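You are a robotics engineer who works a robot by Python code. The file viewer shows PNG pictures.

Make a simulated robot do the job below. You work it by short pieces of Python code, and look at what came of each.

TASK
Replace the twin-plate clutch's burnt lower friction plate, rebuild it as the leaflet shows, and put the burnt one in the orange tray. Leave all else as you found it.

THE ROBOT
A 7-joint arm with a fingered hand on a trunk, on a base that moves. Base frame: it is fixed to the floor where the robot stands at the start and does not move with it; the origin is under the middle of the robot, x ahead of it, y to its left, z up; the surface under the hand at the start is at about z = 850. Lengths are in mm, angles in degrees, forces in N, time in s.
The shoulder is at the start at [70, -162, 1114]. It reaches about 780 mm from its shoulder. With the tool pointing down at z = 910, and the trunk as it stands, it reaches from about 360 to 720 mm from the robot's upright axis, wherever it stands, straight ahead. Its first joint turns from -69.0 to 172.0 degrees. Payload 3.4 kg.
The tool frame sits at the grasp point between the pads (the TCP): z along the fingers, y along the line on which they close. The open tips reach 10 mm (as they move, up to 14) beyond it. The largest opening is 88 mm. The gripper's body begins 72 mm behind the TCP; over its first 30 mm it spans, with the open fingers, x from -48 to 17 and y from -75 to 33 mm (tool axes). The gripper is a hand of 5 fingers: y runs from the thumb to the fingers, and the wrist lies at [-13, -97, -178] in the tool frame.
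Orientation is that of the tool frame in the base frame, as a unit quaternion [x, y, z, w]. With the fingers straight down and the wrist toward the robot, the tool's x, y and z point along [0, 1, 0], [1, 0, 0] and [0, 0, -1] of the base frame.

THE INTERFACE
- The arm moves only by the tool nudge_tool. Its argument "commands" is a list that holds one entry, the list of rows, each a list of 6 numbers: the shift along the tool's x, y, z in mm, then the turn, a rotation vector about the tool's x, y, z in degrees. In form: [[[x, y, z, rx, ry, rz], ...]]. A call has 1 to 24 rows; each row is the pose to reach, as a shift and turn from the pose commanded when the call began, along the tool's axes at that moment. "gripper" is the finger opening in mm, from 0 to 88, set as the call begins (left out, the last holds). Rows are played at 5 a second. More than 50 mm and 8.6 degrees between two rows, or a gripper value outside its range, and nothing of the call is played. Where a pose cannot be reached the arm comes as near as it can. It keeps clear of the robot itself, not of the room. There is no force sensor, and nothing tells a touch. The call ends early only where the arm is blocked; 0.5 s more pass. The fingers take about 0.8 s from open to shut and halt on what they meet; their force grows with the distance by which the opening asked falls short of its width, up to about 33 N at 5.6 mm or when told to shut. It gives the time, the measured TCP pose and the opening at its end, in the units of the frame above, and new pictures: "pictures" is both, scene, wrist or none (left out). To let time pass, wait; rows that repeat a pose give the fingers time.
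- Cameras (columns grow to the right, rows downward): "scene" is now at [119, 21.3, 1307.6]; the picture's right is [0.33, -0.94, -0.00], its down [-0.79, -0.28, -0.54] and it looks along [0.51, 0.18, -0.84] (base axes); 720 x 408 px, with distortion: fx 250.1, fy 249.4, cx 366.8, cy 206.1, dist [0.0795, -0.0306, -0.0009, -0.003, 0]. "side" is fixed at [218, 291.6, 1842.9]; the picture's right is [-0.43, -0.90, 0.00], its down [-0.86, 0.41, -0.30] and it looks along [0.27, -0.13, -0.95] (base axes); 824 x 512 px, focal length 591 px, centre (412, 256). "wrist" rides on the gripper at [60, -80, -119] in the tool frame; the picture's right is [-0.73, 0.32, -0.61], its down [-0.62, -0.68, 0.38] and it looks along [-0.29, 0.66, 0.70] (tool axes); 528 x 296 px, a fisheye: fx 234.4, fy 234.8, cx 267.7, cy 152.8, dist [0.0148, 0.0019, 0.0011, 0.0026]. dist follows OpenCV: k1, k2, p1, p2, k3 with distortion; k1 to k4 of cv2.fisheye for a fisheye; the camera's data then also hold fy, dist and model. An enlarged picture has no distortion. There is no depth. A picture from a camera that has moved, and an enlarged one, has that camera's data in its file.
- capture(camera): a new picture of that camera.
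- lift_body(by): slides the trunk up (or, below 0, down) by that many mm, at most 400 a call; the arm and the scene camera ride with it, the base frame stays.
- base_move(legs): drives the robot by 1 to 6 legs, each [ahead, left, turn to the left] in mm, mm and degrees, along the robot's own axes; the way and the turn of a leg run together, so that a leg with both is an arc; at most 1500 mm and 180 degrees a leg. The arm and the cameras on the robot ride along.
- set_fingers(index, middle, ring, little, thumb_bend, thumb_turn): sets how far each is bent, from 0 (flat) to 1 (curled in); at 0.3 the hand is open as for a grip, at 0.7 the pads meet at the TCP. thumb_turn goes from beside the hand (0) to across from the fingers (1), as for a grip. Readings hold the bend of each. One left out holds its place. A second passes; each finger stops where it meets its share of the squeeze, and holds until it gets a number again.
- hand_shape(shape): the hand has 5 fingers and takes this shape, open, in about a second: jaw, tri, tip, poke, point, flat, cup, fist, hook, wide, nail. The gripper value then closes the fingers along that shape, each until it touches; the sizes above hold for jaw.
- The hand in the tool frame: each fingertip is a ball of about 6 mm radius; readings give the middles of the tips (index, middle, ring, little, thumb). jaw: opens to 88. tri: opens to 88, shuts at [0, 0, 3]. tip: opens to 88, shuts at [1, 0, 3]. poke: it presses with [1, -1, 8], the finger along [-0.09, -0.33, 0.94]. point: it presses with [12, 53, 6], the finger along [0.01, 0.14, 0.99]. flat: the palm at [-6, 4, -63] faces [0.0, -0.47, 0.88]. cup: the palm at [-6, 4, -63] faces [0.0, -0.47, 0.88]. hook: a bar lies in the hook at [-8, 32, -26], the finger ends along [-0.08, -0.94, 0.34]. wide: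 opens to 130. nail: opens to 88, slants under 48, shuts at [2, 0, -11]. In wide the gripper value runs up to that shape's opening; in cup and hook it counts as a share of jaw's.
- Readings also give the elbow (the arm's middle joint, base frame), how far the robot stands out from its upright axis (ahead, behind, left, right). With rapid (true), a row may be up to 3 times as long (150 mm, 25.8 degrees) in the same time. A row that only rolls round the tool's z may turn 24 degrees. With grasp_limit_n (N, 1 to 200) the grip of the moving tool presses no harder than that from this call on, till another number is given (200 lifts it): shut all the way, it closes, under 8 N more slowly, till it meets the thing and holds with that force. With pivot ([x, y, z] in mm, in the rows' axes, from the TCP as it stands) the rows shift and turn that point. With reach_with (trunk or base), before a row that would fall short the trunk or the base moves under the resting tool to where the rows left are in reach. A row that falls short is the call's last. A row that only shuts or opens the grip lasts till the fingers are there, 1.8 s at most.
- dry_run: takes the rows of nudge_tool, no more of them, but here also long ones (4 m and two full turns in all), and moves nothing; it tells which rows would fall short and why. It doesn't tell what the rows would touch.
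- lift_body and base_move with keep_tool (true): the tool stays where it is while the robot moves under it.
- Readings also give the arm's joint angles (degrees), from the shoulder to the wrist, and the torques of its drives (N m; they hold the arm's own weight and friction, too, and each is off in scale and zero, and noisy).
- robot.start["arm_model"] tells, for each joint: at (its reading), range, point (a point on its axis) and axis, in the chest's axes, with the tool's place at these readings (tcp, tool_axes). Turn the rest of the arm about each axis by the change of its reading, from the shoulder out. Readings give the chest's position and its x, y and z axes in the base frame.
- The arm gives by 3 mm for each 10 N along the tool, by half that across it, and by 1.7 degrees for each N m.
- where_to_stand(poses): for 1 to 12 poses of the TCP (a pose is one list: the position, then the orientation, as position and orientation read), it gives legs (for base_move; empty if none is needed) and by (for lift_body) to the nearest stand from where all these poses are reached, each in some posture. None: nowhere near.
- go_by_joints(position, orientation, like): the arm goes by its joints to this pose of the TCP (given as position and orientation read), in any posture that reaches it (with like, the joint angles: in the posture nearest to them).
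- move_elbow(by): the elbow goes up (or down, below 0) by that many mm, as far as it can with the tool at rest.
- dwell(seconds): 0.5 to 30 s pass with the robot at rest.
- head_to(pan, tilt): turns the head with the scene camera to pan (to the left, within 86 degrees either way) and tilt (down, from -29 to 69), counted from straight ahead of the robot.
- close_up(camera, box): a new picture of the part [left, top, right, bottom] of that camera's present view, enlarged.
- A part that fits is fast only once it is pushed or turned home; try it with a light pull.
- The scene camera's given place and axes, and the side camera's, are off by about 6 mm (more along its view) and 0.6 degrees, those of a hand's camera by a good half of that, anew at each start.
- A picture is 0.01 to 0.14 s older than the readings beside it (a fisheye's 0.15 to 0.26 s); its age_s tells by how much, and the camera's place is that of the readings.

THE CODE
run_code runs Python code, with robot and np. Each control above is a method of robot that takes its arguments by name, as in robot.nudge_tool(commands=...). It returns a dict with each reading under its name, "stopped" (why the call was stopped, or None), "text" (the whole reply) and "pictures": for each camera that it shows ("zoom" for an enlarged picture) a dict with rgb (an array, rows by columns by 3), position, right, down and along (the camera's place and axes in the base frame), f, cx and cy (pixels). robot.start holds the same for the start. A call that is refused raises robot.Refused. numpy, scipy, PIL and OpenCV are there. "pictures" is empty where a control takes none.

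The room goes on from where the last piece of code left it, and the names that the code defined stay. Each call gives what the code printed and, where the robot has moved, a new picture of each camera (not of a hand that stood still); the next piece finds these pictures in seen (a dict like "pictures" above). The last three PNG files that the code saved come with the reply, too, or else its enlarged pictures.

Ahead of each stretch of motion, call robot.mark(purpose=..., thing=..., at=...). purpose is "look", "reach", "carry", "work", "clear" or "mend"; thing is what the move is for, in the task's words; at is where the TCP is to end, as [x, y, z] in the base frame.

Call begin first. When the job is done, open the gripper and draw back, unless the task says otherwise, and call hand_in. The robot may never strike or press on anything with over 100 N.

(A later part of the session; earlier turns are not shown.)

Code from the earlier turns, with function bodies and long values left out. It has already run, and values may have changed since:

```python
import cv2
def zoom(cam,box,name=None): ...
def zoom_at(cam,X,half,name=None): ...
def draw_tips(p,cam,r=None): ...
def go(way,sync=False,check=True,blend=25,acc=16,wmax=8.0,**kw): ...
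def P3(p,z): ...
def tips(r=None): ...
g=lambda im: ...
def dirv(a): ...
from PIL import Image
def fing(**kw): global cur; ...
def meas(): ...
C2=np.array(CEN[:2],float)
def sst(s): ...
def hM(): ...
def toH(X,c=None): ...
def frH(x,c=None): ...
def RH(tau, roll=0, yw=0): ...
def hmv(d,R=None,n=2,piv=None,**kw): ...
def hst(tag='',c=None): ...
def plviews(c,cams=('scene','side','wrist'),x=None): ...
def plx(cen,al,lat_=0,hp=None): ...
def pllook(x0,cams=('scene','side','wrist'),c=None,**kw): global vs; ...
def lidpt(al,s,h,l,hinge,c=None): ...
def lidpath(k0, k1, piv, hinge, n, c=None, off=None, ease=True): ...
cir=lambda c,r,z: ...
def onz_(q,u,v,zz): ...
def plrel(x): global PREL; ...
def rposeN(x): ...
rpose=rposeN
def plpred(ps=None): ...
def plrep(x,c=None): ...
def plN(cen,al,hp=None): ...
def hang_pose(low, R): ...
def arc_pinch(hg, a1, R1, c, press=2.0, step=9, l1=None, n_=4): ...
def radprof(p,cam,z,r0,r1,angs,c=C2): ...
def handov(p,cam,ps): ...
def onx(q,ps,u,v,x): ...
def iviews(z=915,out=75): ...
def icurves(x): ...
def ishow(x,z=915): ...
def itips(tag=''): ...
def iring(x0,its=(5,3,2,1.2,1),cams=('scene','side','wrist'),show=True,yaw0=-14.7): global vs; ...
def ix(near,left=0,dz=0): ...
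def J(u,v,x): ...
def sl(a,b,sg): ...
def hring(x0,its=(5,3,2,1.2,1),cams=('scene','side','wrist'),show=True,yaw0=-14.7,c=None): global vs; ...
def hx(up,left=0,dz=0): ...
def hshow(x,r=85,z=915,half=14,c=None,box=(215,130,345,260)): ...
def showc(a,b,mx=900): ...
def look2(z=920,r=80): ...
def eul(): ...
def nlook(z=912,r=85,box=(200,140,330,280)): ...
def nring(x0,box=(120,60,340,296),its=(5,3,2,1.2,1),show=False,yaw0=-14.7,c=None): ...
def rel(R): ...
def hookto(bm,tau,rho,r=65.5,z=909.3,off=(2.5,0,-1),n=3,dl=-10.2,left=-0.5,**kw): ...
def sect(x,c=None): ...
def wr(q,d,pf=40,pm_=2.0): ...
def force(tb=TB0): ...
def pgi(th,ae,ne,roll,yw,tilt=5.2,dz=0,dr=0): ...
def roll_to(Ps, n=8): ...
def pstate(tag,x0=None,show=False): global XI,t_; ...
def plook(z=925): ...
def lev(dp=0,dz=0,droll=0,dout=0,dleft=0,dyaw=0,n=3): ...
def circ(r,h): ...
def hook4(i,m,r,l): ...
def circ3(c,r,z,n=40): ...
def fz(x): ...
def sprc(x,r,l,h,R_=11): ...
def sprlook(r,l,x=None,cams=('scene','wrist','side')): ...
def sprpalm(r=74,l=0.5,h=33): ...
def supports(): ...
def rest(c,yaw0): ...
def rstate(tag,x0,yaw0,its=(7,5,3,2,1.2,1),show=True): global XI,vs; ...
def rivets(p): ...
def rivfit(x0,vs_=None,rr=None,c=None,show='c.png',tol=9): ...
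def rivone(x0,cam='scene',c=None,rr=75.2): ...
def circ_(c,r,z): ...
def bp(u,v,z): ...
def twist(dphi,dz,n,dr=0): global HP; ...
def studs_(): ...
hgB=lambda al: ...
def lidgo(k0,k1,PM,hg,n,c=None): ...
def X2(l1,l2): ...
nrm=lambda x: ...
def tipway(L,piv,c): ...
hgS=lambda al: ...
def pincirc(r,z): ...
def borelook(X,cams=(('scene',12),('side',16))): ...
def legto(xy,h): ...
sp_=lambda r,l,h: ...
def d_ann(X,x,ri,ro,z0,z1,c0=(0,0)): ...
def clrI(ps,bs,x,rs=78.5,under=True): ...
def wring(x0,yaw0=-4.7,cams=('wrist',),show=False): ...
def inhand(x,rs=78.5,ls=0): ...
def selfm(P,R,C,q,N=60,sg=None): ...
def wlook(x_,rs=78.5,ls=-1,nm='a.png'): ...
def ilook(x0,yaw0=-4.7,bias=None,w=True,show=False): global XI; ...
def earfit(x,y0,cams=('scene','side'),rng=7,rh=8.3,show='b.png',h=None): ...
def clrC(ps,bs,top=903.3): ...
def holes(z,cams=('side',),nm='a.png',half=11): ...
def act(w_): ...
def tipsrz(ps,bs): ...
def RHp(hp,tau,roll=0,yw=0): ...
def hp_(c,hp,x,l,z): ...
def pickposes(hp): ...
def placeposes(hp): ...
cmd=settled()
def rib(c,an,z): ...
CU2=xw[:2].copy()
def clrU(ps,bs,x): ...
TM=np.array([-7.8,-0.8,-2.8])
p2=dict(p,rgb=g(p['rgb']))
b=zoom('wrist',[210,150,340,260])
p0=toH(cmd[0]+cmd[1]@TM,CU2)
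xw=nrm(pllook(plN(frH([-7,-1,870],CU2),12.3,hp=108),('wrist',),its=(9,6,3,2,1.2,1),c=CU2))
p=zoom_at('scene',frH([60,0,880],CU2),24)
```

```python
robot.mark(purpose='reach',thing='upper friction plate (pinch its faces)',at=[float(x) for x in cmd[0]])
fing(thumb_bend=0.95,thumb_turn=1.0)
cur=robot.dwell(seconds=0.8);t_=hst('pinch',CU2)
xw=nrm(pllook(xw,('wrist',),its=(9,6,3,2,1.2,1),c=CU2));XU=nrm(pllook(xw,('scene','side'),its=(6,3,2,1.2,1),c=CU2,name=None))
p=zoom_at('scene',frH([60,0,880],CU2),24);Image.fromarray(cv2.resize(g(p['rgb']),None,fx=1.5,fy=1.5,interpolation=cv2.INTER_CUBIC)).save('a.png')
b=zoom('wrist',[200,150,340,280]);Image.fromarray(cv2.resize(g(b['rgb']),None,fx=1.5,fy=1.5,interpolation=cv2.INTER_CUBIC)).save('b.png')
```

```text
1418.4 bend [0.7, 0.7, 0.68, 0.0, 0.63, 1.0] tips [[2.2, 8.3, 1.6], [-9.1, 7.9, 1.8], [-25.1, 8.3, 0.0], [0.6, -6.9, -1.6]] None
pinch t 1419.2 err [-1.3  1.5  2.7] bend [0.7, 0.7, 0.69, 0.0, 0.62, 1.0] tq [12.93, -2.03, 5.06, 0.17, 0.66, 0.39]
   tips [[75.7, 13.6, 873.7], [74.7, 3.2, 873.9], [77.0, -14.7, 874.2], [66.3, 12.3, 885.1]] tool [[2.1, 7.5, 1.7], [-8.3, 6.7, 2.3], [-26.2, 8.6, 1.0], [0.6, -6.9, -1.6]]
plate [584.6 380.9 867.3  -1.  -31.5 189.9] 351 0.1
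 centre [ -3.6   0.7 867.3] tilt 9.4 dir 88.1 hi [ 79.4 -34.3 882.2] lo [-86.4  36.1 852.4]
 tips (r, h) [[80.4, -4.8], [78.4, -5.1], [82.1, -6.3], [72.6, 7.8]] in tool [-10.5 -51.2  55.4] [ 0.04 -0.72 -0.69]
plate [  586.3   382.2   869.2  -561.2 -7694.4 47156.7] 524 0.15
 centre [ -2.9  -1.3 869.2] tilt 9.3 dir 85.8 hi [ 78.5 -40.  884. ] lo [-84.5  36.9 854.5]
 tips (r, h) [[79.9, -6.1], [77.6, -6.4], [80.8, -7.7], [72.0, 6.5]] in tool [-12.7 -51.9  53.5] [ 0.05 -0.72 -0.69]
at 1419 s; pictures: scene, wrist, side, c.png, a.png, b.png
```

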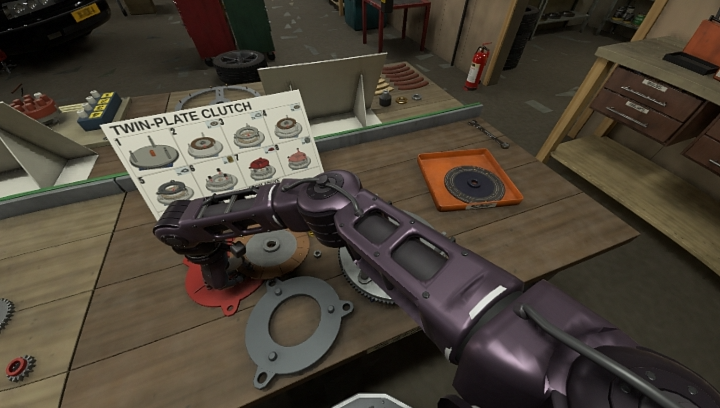

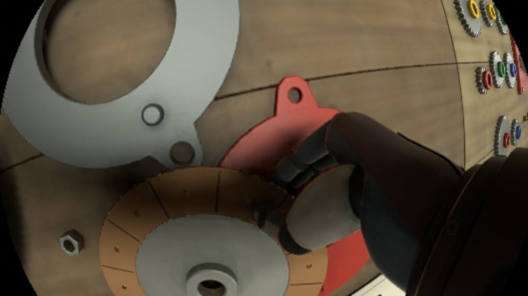

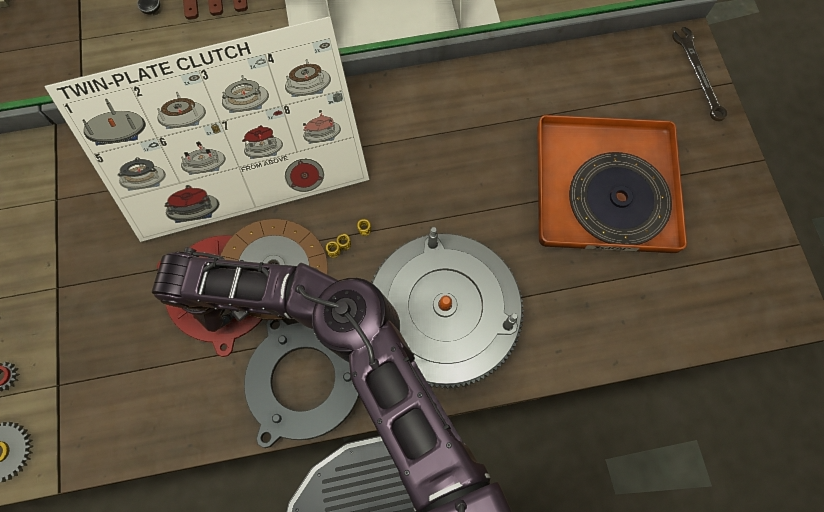

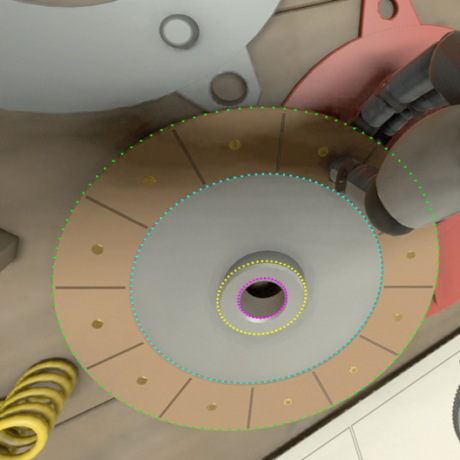

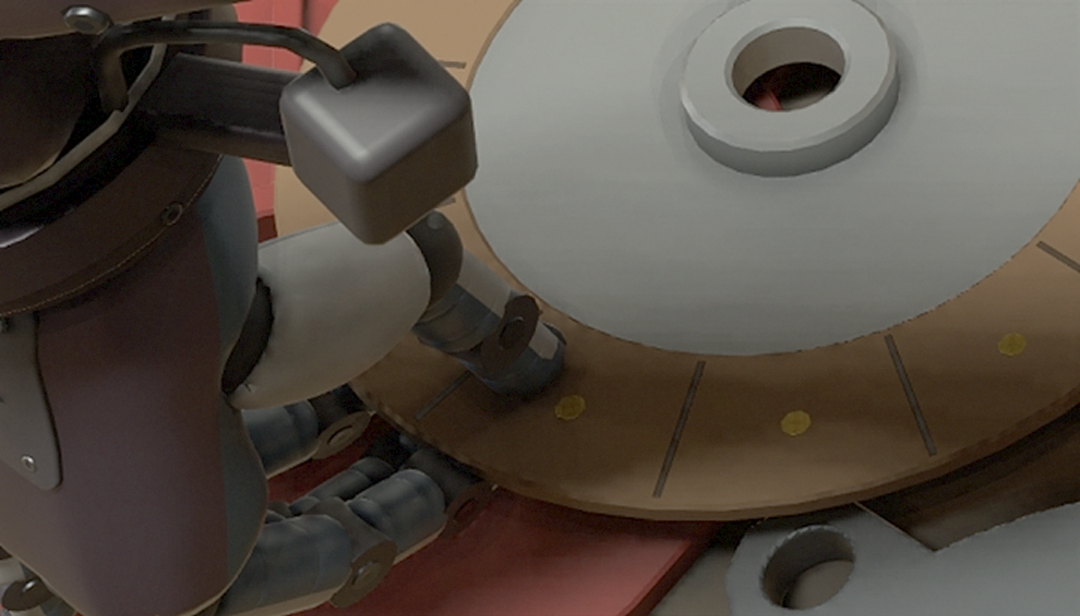

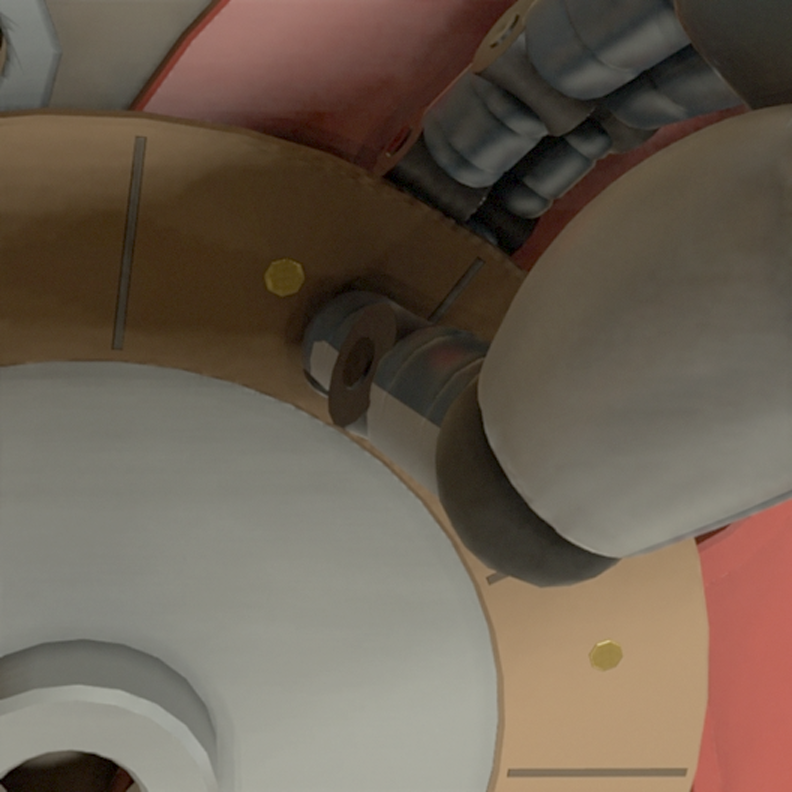

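```python
robot.mark(purpose='carry',thing='upper friction plate',at=[float(x) for x in P3(C2,918)+88*dirv(45.3)])
PP=np.array([-3,0.,0.3]);p0=toH(cmd[0]+cmd[1]@PP,CU2);print(p0)
hx=-93.5;L_=np.hypot(p0[0]-hx,p0[2]-850.5);a0=np.degrees(np.arctan2(p0[2]-850.5,p0[0]-hx));print(L_,a0)
W=[(np.array([h_+L_*np.cos(np.radians(a)),l,850.5+L_*np.sin(np.radians(a))]),R,s_) for a,h_,l,R,s_ in((15,-93,p0[1]-1,RH(35,1.5),6),(23,-91,p0[1]-2,RH(33,1.5),9),(31,-88,p0[1]-3,RH(30,1.5),7))]
ok=go(tipway(W,PP,CU2),acc=4,wmax=4);t_=hst('30',CU2)
xw=nrm(pllook(plN(frH([-9,0,896],CU2),31,hp=108),('wrist','scene'),its=(12,9,6,3,2,1.2,1),c=CU2))
b=zoom('wrist',[200,150,340,280]);Image.fromarray(cv2.resize(g(b['rgb']),None,fx=1.5,fy=1.5,interpolation=cv2.INTER_CUBIC)).save('b.png')
```

```text
[ 71.97   7.02 876.82]
167.55313066458052 9.037067197602013
t 1421.7 tcp [556.66 432.37 936.77] yaw 110.1 tilt [ 11.45 -26.35] err [-0.77 -1.63 -0.21] (end [-1.83 -1.8  -0.08] ) gap 0.0 q [83.0, -3.4, -94.8, 61.3, 91.1, -78.0, -60.3] tq [14.98, -1.73, 5.59, 0.07, 0.37, 0.32, 0.06]
30 t 1421.7 err [-1.1  1.8 -0.1] bend [0.68, 0.7, 0.71, 0.0, 0.64, 1.0] tq [14.98, -1.73, 5.59, 0.07, 0.37, 0.32]
   tips [[60.6, 13.1, 929.0], [59.9, -0.1, 931.0], [59.5, -12.5, 936.7], [54.6, 13.3, 941.7]] tool [[4.5, 9.0, 3.7], [-8.8, 7.6, 2.6], [-21.3, 4.6, -1.8], [4.3, -2.5, -4.3]]
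plate [  587.    373.8   898.9 -1003.  -7712.7 12863. ] 548 0.14
 centre [-11.    1.  898.9] tilt 31.2 dir 82.6 hi [ 57.8 -36.1 946.2] lo [-79.5  38.5 851.7]
 tips (r, h) [[78.5, -3.8], [77.6, -5.1], [81.0, -3.1], [78.7, 9.7]] in tool [ -6.9 -37.7  65.8] [ 0.22 -0.83 -0.52]
at 1422 s; pictures: scene, wrist, side, c.png, b.png
```

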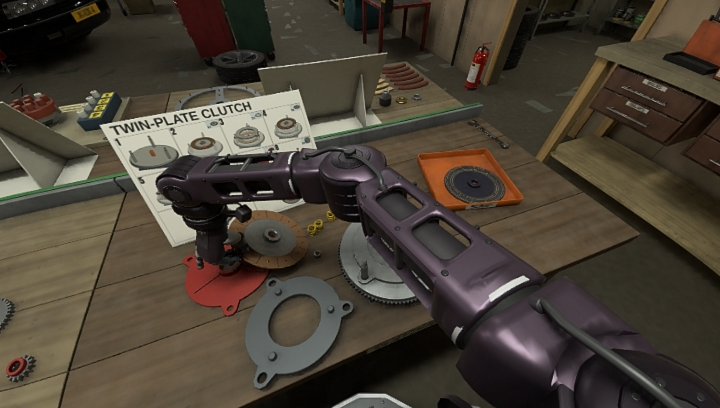

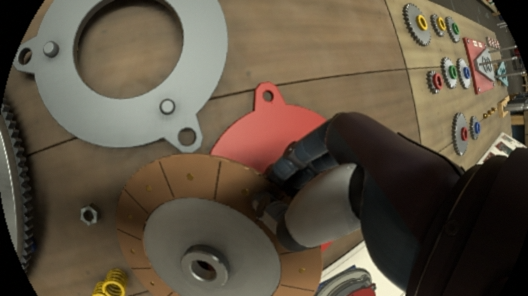

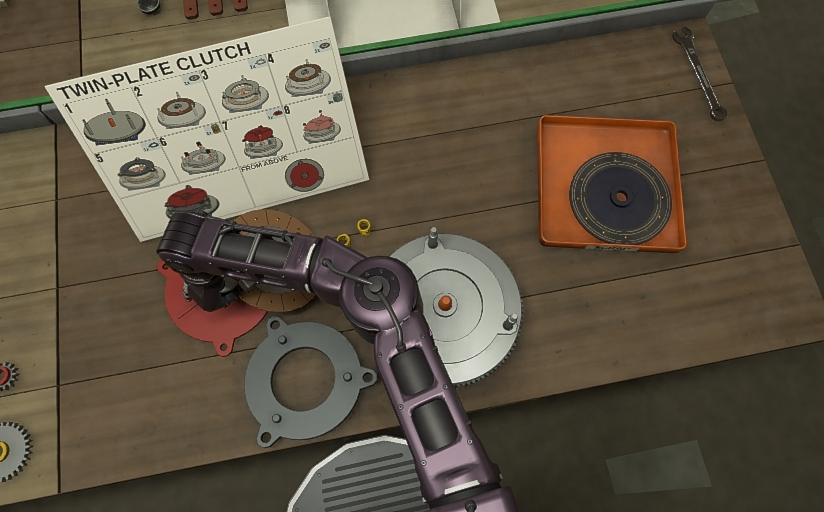

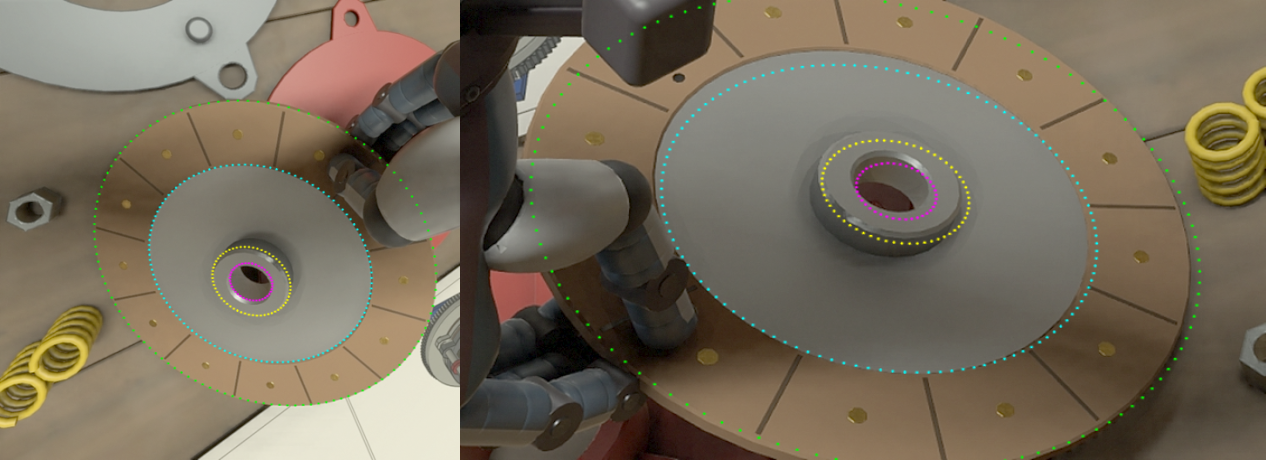

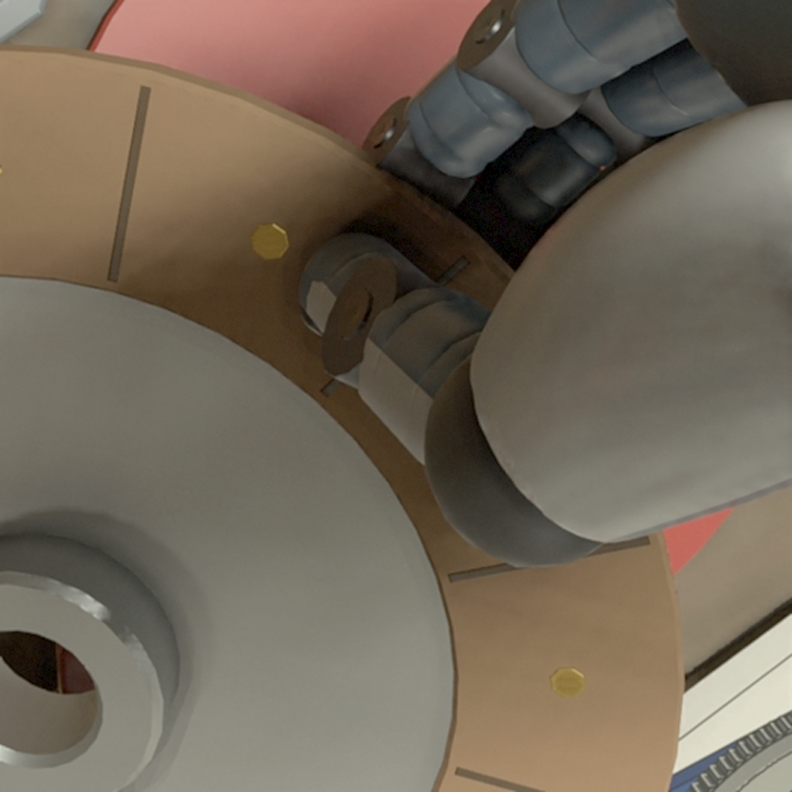

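```python
HP=98.0;LO=np.array([576.5,297.0])
PP=np.array([1,2.5,-0.3]);pm,Rm=meas();off=(pm+Rm@PP)-(cmd[0]+cmd[1]@PP);print(toH(pm+Rm@PP,LO),off)
W=[(np.array([h_+L*np.cos(np.radians(a)),0,850.5+L*np.sin(np.radians(a))]),R,s_) for a,L,h_,R,s_ in((40,165,1,RH(29,1,8),9),(50,166,3,RH(27,0,4),10),(58,167,5,RH(25,0,2),7))]
ok=go([(frH(p,LO)-off-R@PP,R,s_,6) for p,R,s_ in W],acc=4,wmax=4);t_=hst('58',LO)
xw=nrm(pllook(plN(frH([53,-10,928],LO),58,hp=86),('wrist','scene'),its=(14,10,6,3,2,1.2,1),c=LO))
b=zoom('wrist',[200,150,340,280]);Image.fromarray(cv2.resize(g(b['rgb']),None,fx=1.5,fy=1.5,interpolation=cv2.INTER_CUBIC)).save('b.png')
```

```text
[138.84   2.81 935.82] [-1.3  -1.71 -0.15]
t 1424.6 tcp [566.8  387.46 993.76] yaw 99.9 tilt [  4.23 -23.78] err [ 0.61 -1.66  0.71] (end [-1.99 -2.02  0.75] ) gap 0.0 q [94.8, 3.2, -104.2, 62.5, 111.0, -73.3, -58.4] tq [15.74, -0.57, 5.46, -1.12, 0.06, -0.11, 0.07]
58 t 1424.6 err [-1.7  0.9  0.7] bend [0.65, 0.71, 0.72, 0.0, 0.64, 1.0] tq [15.74, -0.57, 5.46, -1.12, 0.06, -0.11]
   tips [[100.0, 1.7, 986.7], [96.1, -11.1, 990.0], [96.5, -25.0, 993.8], [94.3, 3.4, 999.0]] tool [[3.1, 11.3, 2.5], [-9.6, 6.0, 1.4], [-23.5, 4.3, -2.0], [4.9, 1.0, -6.2]]
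plate [     582.8      347.9      931.1 -3795630.6 -8918097.   5839013.3] 781 0.26
 centre [ 49.5 -13.3 931.1] tilt 58.9 dir 66.9 hi [  90.   -37.4 1009.3] lo [  9.2  11.2 852.9]
 tips (r, h) [[76.6, -1.7], [75.1, -2.8], [78.9, -7.3], [82.5, 9.5]] in tool [-10.  -11.5  74.5] [ 0.47 -0.87 -0.17]
at 1425 s; pictures: scene, wrist, side, c.png, b.png
```

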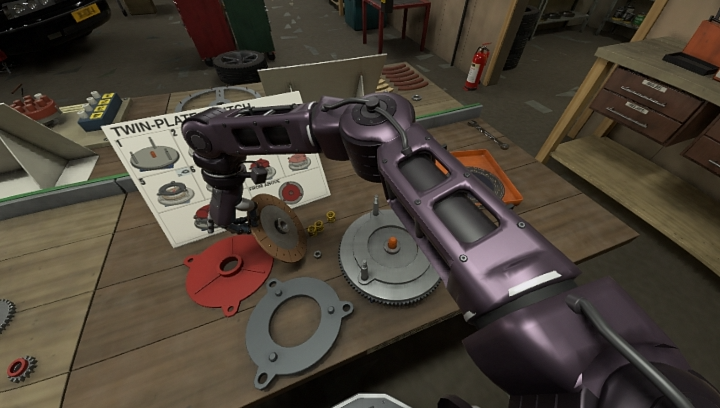

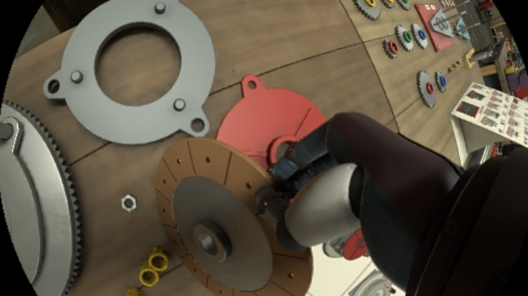

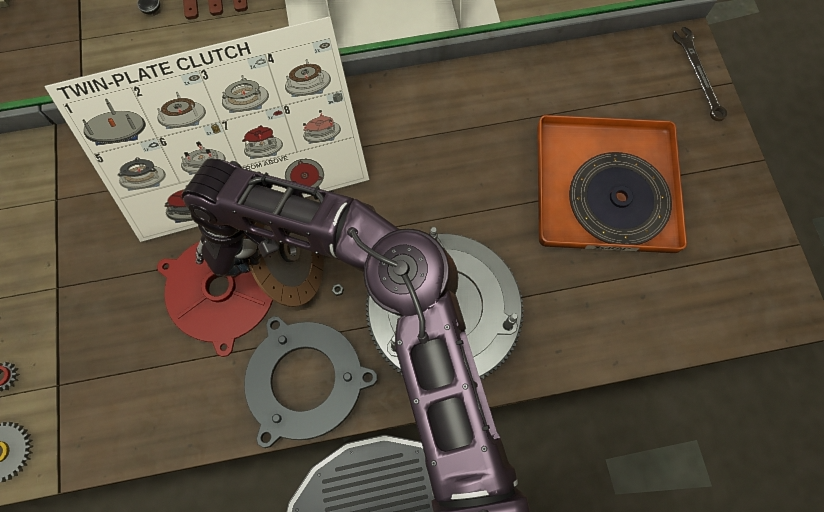

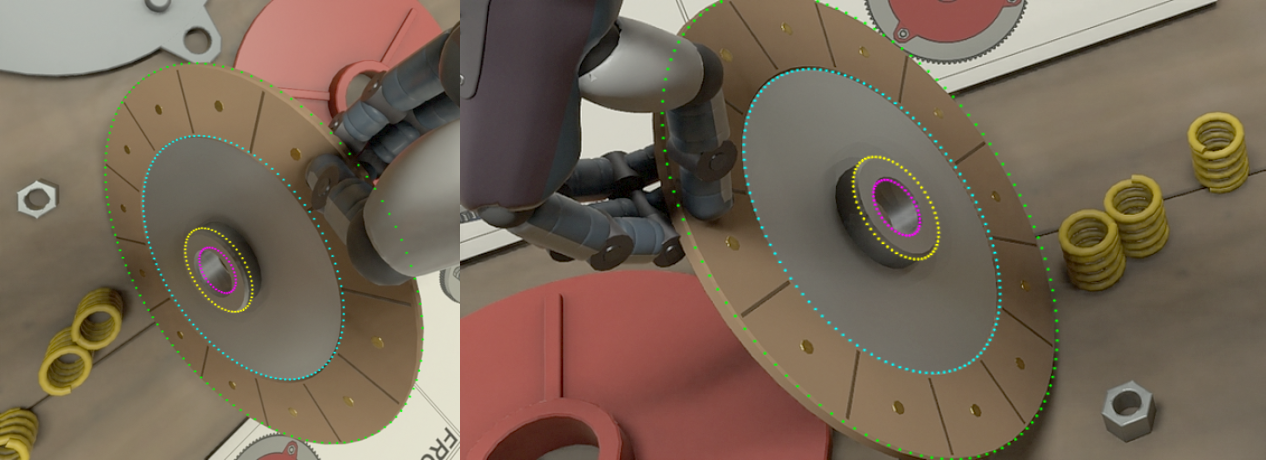

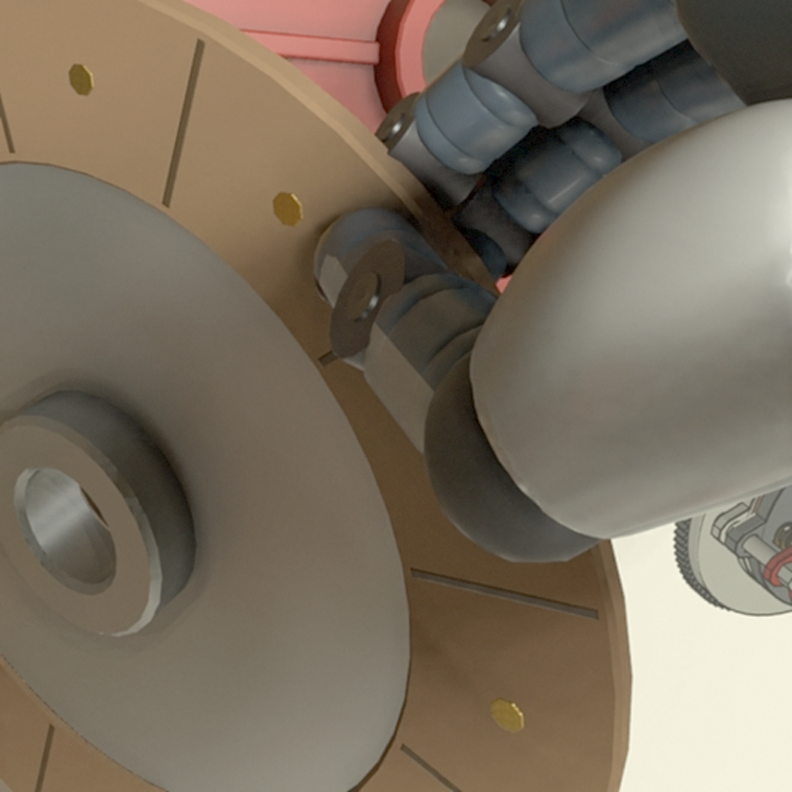

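```python
HP=94.0;LO=np.array([564.1,304.6])
PP=np.array([0,5.,-1.5]);pm,Rm=meas();off=(pm+Rm@PP)-(cmd[0]+cmd[1]@PP);p0=toH(pm+Rm@PP,LO);print(p0,off,np.hypot(p0[0],p0[2]-850.5))
L_=np.hypot(p0[0],p0[2]-850.5)
W=[(np.array([L*np.cos(np.radians(a)),l,850.5+L*np.sin(np.radians(a))]),R,s_) for a,L,l,R,s_ in((64,L_,p0[1]*.6,RH(20,0,5),7),(70,L_+0.3,p0[1]*.3,RH(14,0,4),6))]
ok=go([(frH(p,LO)-off-R@PP,R,s_,6) for p,R,s_ in W],acc=4,wmax=4);t_=hst('70',LO)
xw=nrm(pllook(plN(frH([30,-10,937],LO),70,hp=68),('wrist','scene'),its=(14,10,6,3,2,1.2,1),c=LO))
b=zoom('wrist',[200,150,340,280]);Image.fromarray(cv2.resize(g(b['rgb']),None,fx=1.5,fy=1.5,interpolation=cv2.INTER_CUBIC)).save('b.png')
```

```text
[ 87.52  -6.62 993.03] [-0.69 -1.84  0.73] 167.25547913876002
t 1426.8 tcp [ 562.75  356.5  1007.49] yaw 98.1 tilt [  2.18 -13.78] err [-0.75 -2.09  0.52] (end [-0.4  -2.08  0.93] ) gap 0.0 q [92.6, 12.7, -98.1, 65.5, 115.7, -73.0, -63.6] tq [15.55, -0.12, 6.21, -0.51, 0.4, 0.13, -0.05]
70 t 1426.8 err [-2.   0.7  0.7] bend [0.64, 0.71, 0.72, 0.0, 0.64, 1.0] tq [15.55, -0.12, 6.21, -0.51, 0.4, 0.13]
   tips [[62.3, 2.1, 1001.0], [58.0, -11.6, 1004.9], [58.2, -25.5, 1008.7], [53.9, 3.3, 1013.1]] tool [[3.8, 12.1, 3.9], [-9.6, 6.0, 1.4], [-23.5, 4.3, -2.0], [5.6, 1.1, -5.9]]
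plate [  573.7   328.7   936.8 -3765.  -8855.3  4108.8] 553 0.26
 centre [ 23.3 -11.3 936.8] tilt 66.9 dir 67.0 hi [  55.4  -27.4 1020.8] lo [ -8.5   5.2 852.9]
 tips (r, h) [[76.2, -1.2], [76.4, -1.8], [80.9, -6.3], [82.8, 11.0]] in tool [ -6.4 -11.   75.8] [ 0.47 -0.86 -0.19]
at 1427 s; pictures: scene, wrist, side, c.png, b.png
```

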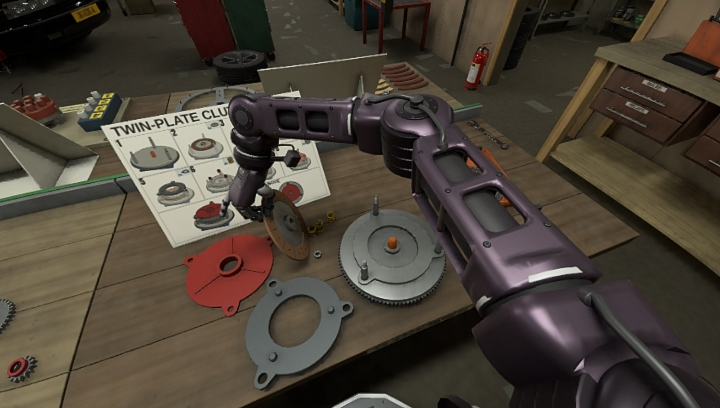

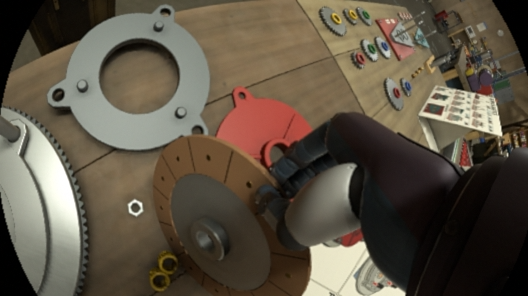

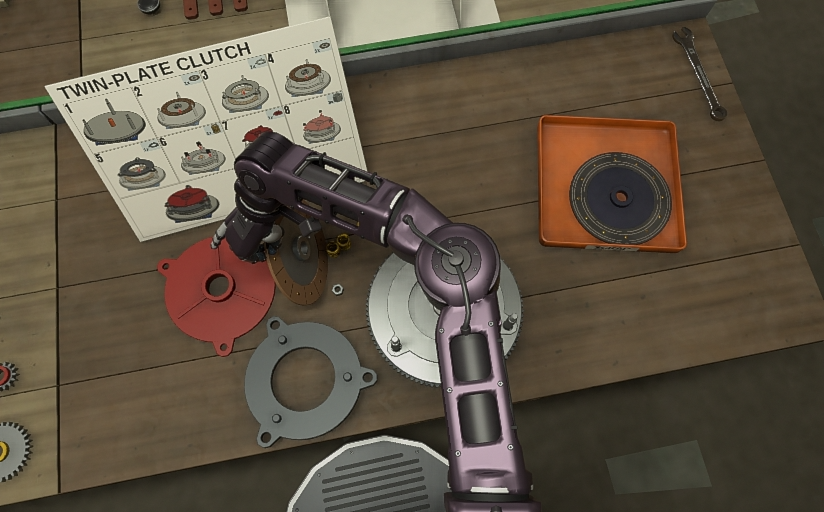

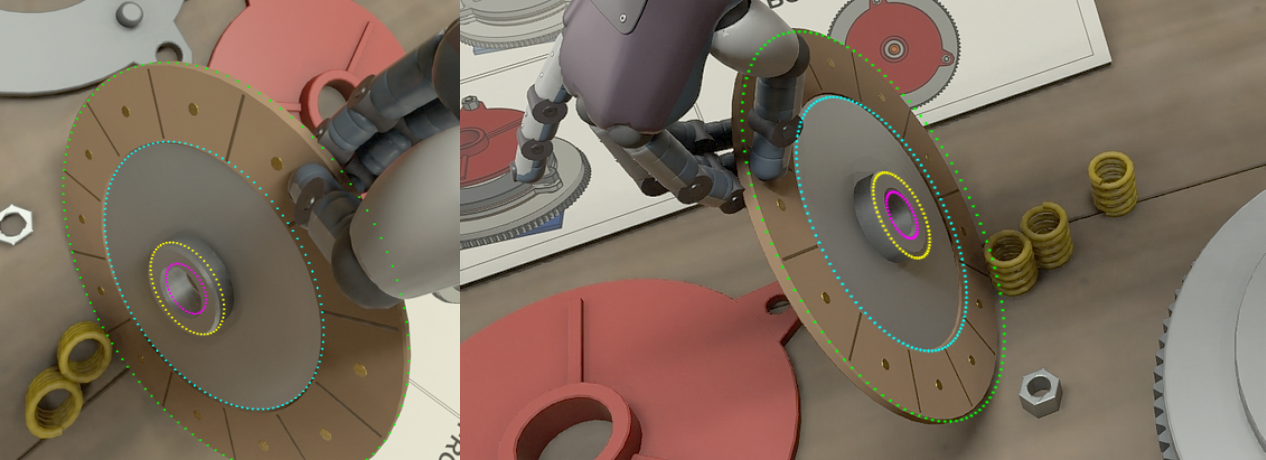

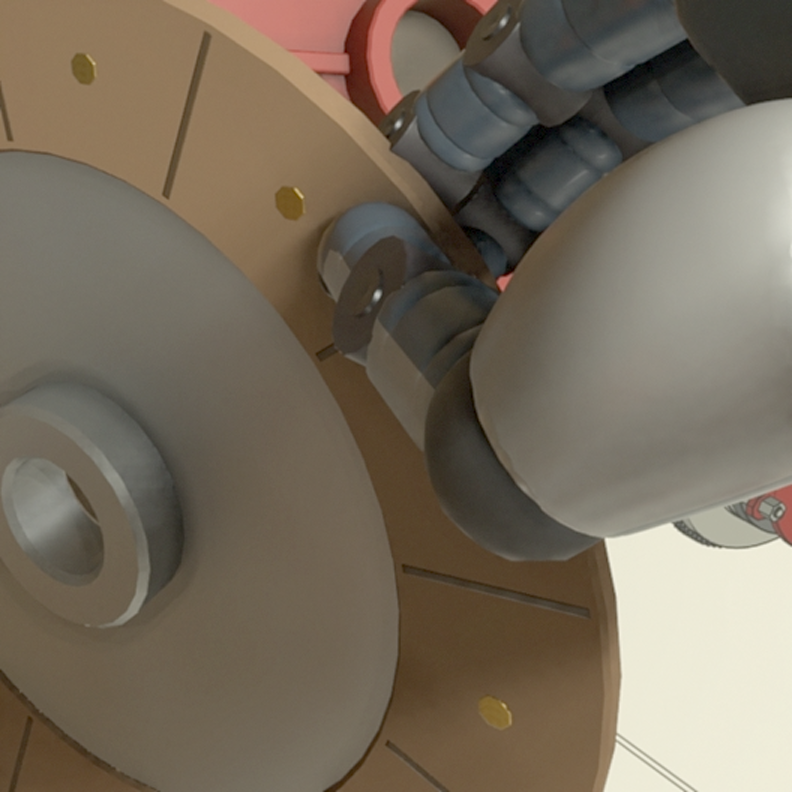

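```python
hmv([-15,0,2.5],n=4);t_=hst('72',LO)
xw=nrm(pllook(plN(frH([16,-9,938],LO),71,hp=68),('wrist',),its=(12,8,6,3,2,1.2,1),c=LO,name=None))
cc,R=rpose(xw);al=np.degrees(np.arccos(R[2,2]))
assert al>68.5
robot.mark(purpose='mend',thing='upper friction plate (slide the pinch deeper)',at=[float(x) for x in cmd[0]+[0,-8,-25]])
fing(index=0.70,middle=0.72,ring=0.70,thumb_bend=0.54,thumb_turn=1.0)
xw=nrm(pllook(plN(xw[:3],al,hp=85),('wrist',),its=(16,12,8,6,3,2,1.2,1),c=LO));t_=hst('loose',LO)
p=zoom_at('scene',xw[:3],45);Image.fromarray(cv2.resize(g(p['rgb']),None,fx=1.5,fy=1.5,interpolation=cv2.INTER_CUBIC)).save('a.png')
```

```text
72 t 1428.8 err [-1.6  2.1  2.5] bend [0.64, 0.7, 0.72, 0.0, 0.64, 1.0] tq [16.55, -1.05, 6.55, -1.55, 0.52, 0.01]
   tips [[47.8, 3.5, 1005.2], [44.5, -10.9, 1008.5], [43.7, -24.2, 1013.0], [39.4, 4.7, 1017.4]] tool [[3.8, 12.1, 3.9], [-10.3, 7.1, 1.8], [-23.5, 4.3, -2.0], [5.6, 1.1, -5.9]]
plate [  569.3   316.6   939.  -2473.2 -5707.5  2318.2] 393 0.1
 centre [ 11.6  -6.  939. ] tilt 69.6 dir 66.6 hi [  39.9  -20.7 1024.6] lo [-16.5   9.  853.5]
 tips (r, h) [[76.0, -2.9], [76.9, -5.2], [82.2, -8.7], [83.4, 8.9]] in tool [-2.7 -7.7 77.1] [ 0.49 -0.86 -0.15]
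1430.8 bend [0.71, 0.72, 0.7, 0.0, 0.54, 1.0] tips [[5.2, 3.2, 2.7], [-9.4, 3.1, 1.3], [-23.9, 5.4, 0.0], [2.1, -14.2, -1.2]] None
plate [  566.3   313.1   936.6  -241.1 -1702.4   584.8] 416 0.14
 centre [  8.4  -2.8 936.6] tilt 71.2 dir 81.9 hi [  37.2   -8.7 1023. ] lo [-20.4   3.4 850.1]
 tips (r, h) [[78.6, -5.3], [80.1, -8.9], [83.9, -14.8], [80.6, 11.0]] in tool [  0.4 -10.9  80. ] [ 0.26 -0.96 -0.09]
loose t 1430.8 err [-0.4  2.5  2. ] bend [0.71, 0.72, 0.7, 0.0, 0.54, 1.0] tq [13.96, 0.09, 4.71, -1.31, 0.24, -0.07]
   tips [[40.5, 4.7, 1008.0], [41.8, -9.9, 1009.5], [45.4, -24.1, 1010.3], [24.9, 0.5, 1016.1]] tool [[5.2, 3.2, 2.7], [-9.4, 3.1, 1.3], [-23.9, 5.4, 0.0], [2.1, -14.2, -1.2]]
at 1431 s; pictures: scene, wrist, side, c.png, a.png
```

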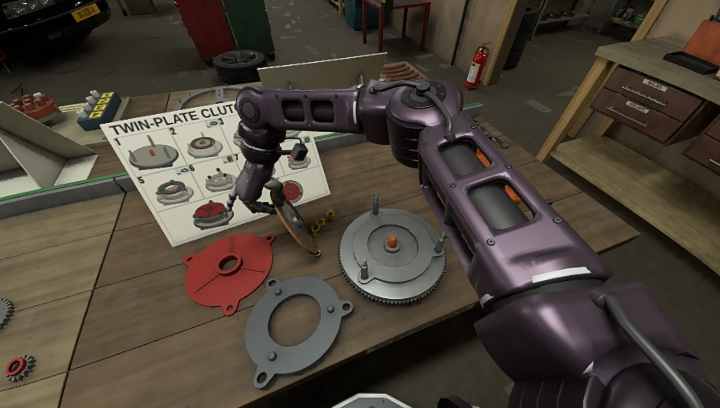

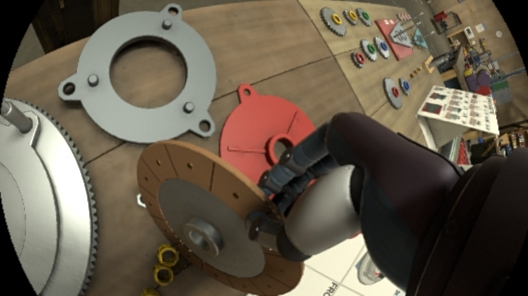

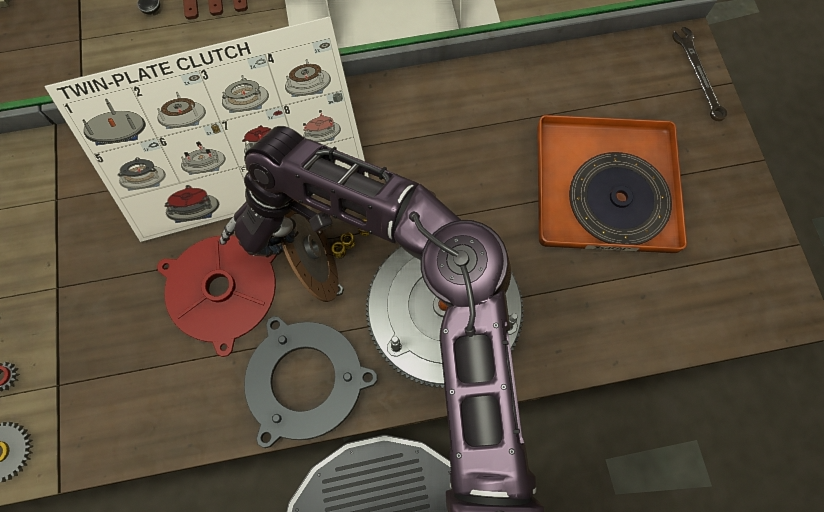

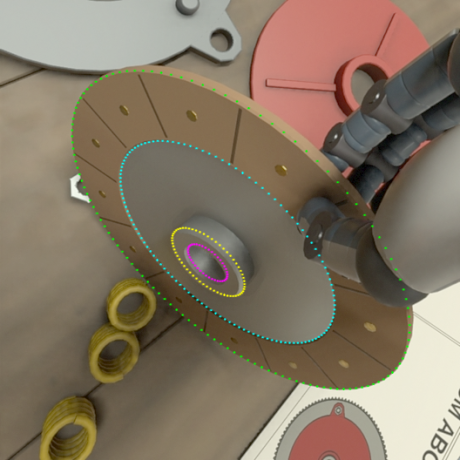

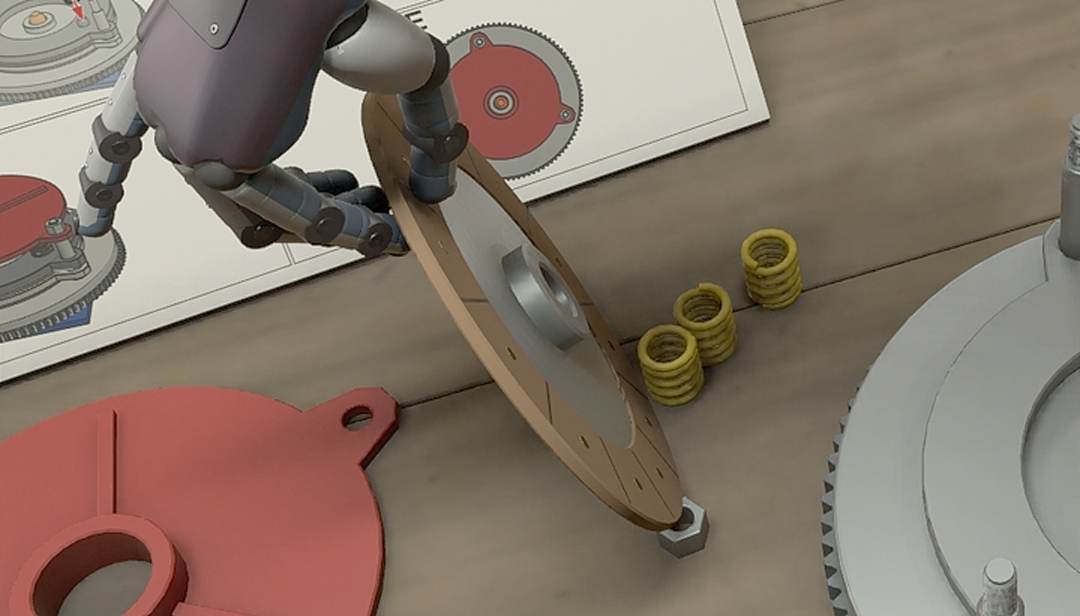

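```python
ok=go([(cmd[0]+hM()@[-11,5,-25],RH(14,0,0),6)],acc=4);t_=hst('deep',LO)
xw=nrm(pllook(xw,('wrist',),its=(12,8,6,3,2,1.2,1),c=LO))
cc,R=rpose(xw);al=np.degrees(np.arccos(R[2,2]));tp=(tips()-cc)@R
assert al>66 and np.hypot(*tp[0,:2])<62
fing(index=0.80,middle=0.765,ring=0.735,thumb_bend=0.95,thumb_turn=1.0)
cur=robot.dwell(seconds=0.8);t_=hst('pinch',LO)
xw=nrm(pllook(xw,('wrist',),its=(12,8,6,3,2,1.2,1),c=LO))
p=zoom_at('scene',xw[:3],45);Image.fromarray(cv2.resize(g(p['rgb']),None,fx=1.5,fy=1.5,interpolation=cv2.INTER_CUBIC)).save('a.png')
```

```text
t 1432.2 tcp [558.52 332.16 987.54] yaw 94.0 tilt [  0.99 -13.86] err [-1.81 -0.14  3.07] (end [-2.23 -0.1   2.03] ) gap 3.4 q [94.1, 16.5, -104.3, 68.5, 119.1, -67.5, -62.9] tq [14.23, -0.29, 5.11, -1.12, 0.17, -0.05, -0.05]
deep t 1432.2 err [0.  2.  2.5] bend [0.71, 0.72, 0.7, 0.0, 0.54, 1.0] tq [14.23, -0.29, 5.11, -1.12, 0.17, -0.05]
   tips [[29.9, 9.1, 983.6], [30.6, -5.6, 985.0], [33.1, -20.1, 985.7], [14.4, 6.0, 991.6]] tool [[5.3, 2.7, 2.8], [-9.4, 3.1, 1.3], [-23.9, 5.4, 0.0], [2.1, -14.2, -1.2]]
plate [565.7 311.1 936.3  -7.7 -54.7  17.7] 416 0.1
 centre [  6.4  -2.  936.3] tilt 72.2 dir 82.0 hi [  33.7   -7.6 1023.2] lo [-20.8   4.  849.3]
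 tips (r, h) [[53.8, -5.1], [53.9, -8.3], [57.5, -13.4], [55.4, 11.0]] in tool [-5.8 -8.6 54.5] [ 0.2  -0.98 -0.07]
1434.0 bend [0.61, 0.72, 0.73, 0.0, 0.68, 0.99] tips [[5.3, 13.7, 5.4], [-10.6, 5.5, -1.3], [-22.0, 1.7, -3.8], [6.2, 4.1, -4.7]] None
pinch t 1434.8 err [-0.2  1.2  2.8] bend [0.61, 0.72, 0.73, 0.0, 0.68, 0.99] tq [16.39, -0.81, 6.65, -0.67, 0.6, 0.31]
   tips [[39.6, 8.3, 978.7], [33.3, -7.6, 987.2], [28.9, -19.5, 991.0], [32.8, 9.2, 990.8]] tool [[5.3, 13.7, 5.4], [-10.6, 5.5, -1.3], [-22.5, 0.3, -4.0], [6.2, 4.1, -4.7]]
plate [ 558.2  317.1  937.2 -139.8 -222.9   99.6] 394 0.1
 centre [ 12.9   5.  937.2] tilt 69.3 dir 57.9 hi [  39.1  -13.8 1022.6] lo [-13.2  24.2 851.8]
 tips (r, h) [[49.3, -3.7], [55.2, -4.7], [60.9, -6.6], [57.0, 6.2]] in tool [ 2.  -2.2 52.1] [ 0.55 -0.82 -0.16]
at 1435 s; pictures: scene, wrist, side, c.png, a.png
```

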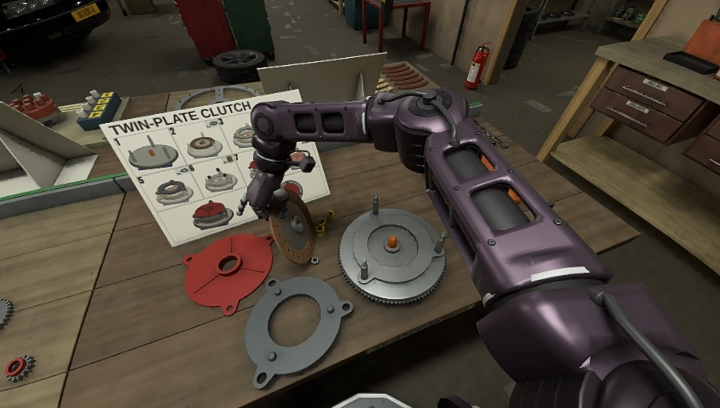

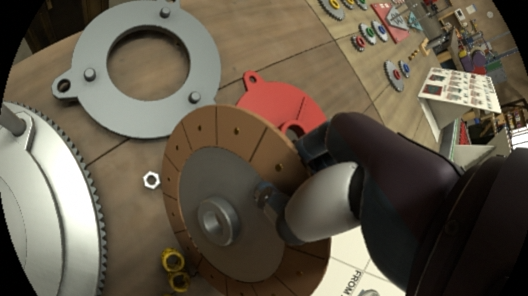

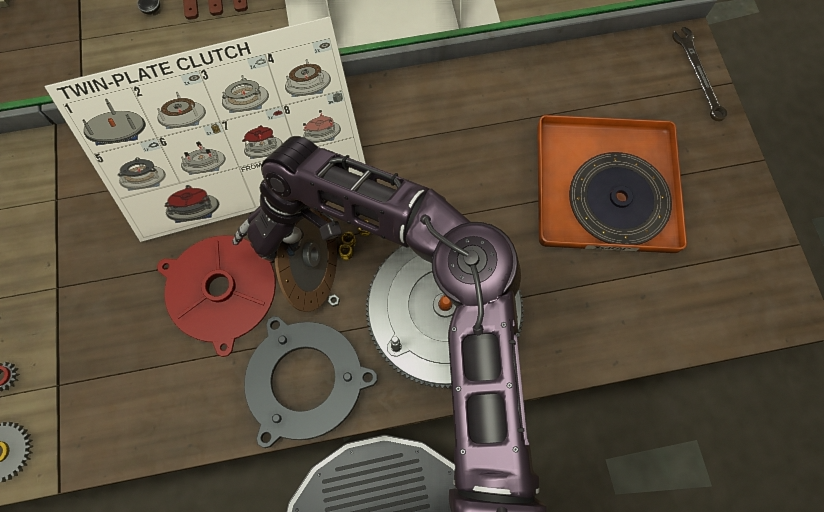

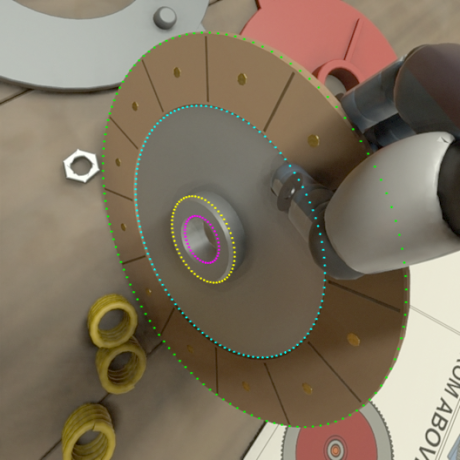

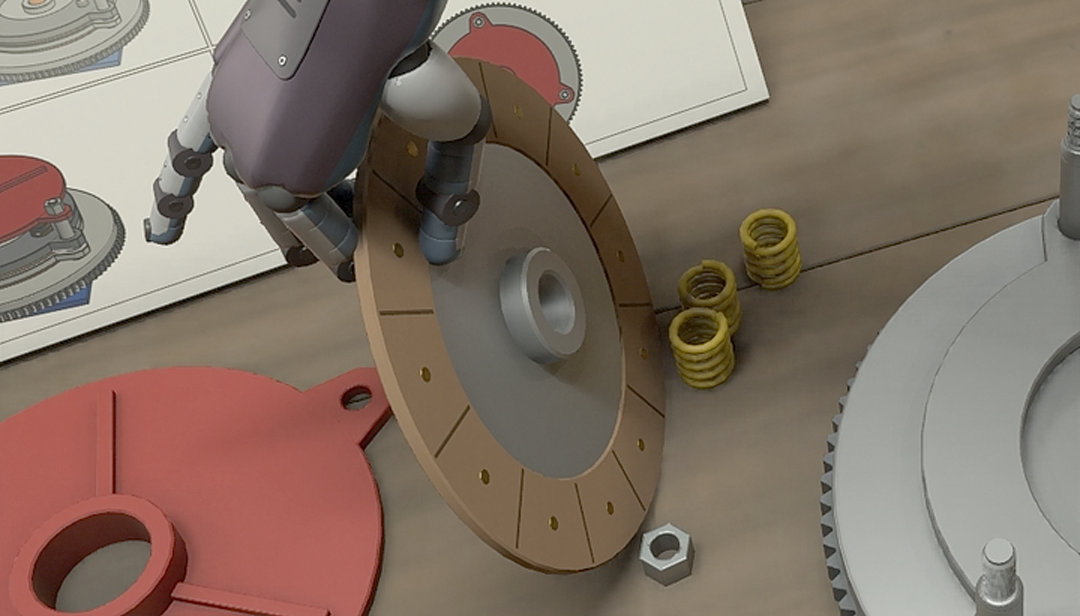

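```python
robot.mark(purpose='carry',thing='upper friction plate',at=[float(x) for x in P3(C2,918)+88*dirv(45.3)])
ok=go([(cmd[0]+hM()@[2,0,14],cmd[1],5,4),(cmd[0]+hM()@[3,0,42],RH(16,0,0),9)],acc=4);t_=hst('hang',LO)
xw=nrm(pllook(xw+[0,0,42,0,0,0],('wrist',),its=(12,8,6,3,2,1.2,1),c=LO))
p=zoom_at('scene',[540,290,870],40);Image.fromarray(cv2.resize(g(p['rgb']),None,fx=1.5,fy=1.5,interpolation=cv2.INTER_CUBIC)).save('a.png')
```

```text
t 1437.3 tcp [ 559.05  334.51 1028.8 ] yaw 93.9 tilt [  1.32 -15.46] err [-1.06 -0.78  2.32] (end [-0.72 -0.59  0.33] ) gap 0.0 q [99.0, 15.8, -104.2, 69.3, 120.6, -70.8, -60.4] tq [16.34, -0.26, 6.67, -1.3, 0.49, 0.15, 0.03]
hang t 1437.3 err [-0.6  0.9  1.3] bend [0.6, 0.72, 0.73, 0.0, 0.68, 0.99] tq [16.34, -0.26, 6.67, -1.3, 0.49, 0.15]
   tips [[43.6, 6.9, 1018.9], [35.2, -7.7, 1027.6], [31.6, -19.7, 1031.7], [34.8, 9.8, 1031.1]] tool [[4.2, 15.2, 4.9], [-10.5, 4.8, -1.1], [-22.5, 0.3, -4.0], [7.0, 3.5, -4.4]]
plate [ 559.6  320.7  978.3 -351.4 -462.9  189.6] 362 0.1
 centre [ 16.4   3.3 978.3] tilt 71.9 dir 52.8 hi [  37.4  -15.6 1065.1] lo [ -5.   21.9 891.5]
 tips (r, h) [[48.8, -4.6], [53.6, -5.1], [59.4, -8.8], [55.8, 7.2]] in tool [ 0.8  0.  51.4] [ 0.62 -0.77 -0.11]
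at 1437 s; pictures: scene, wrist, side, c.png, a.png
```

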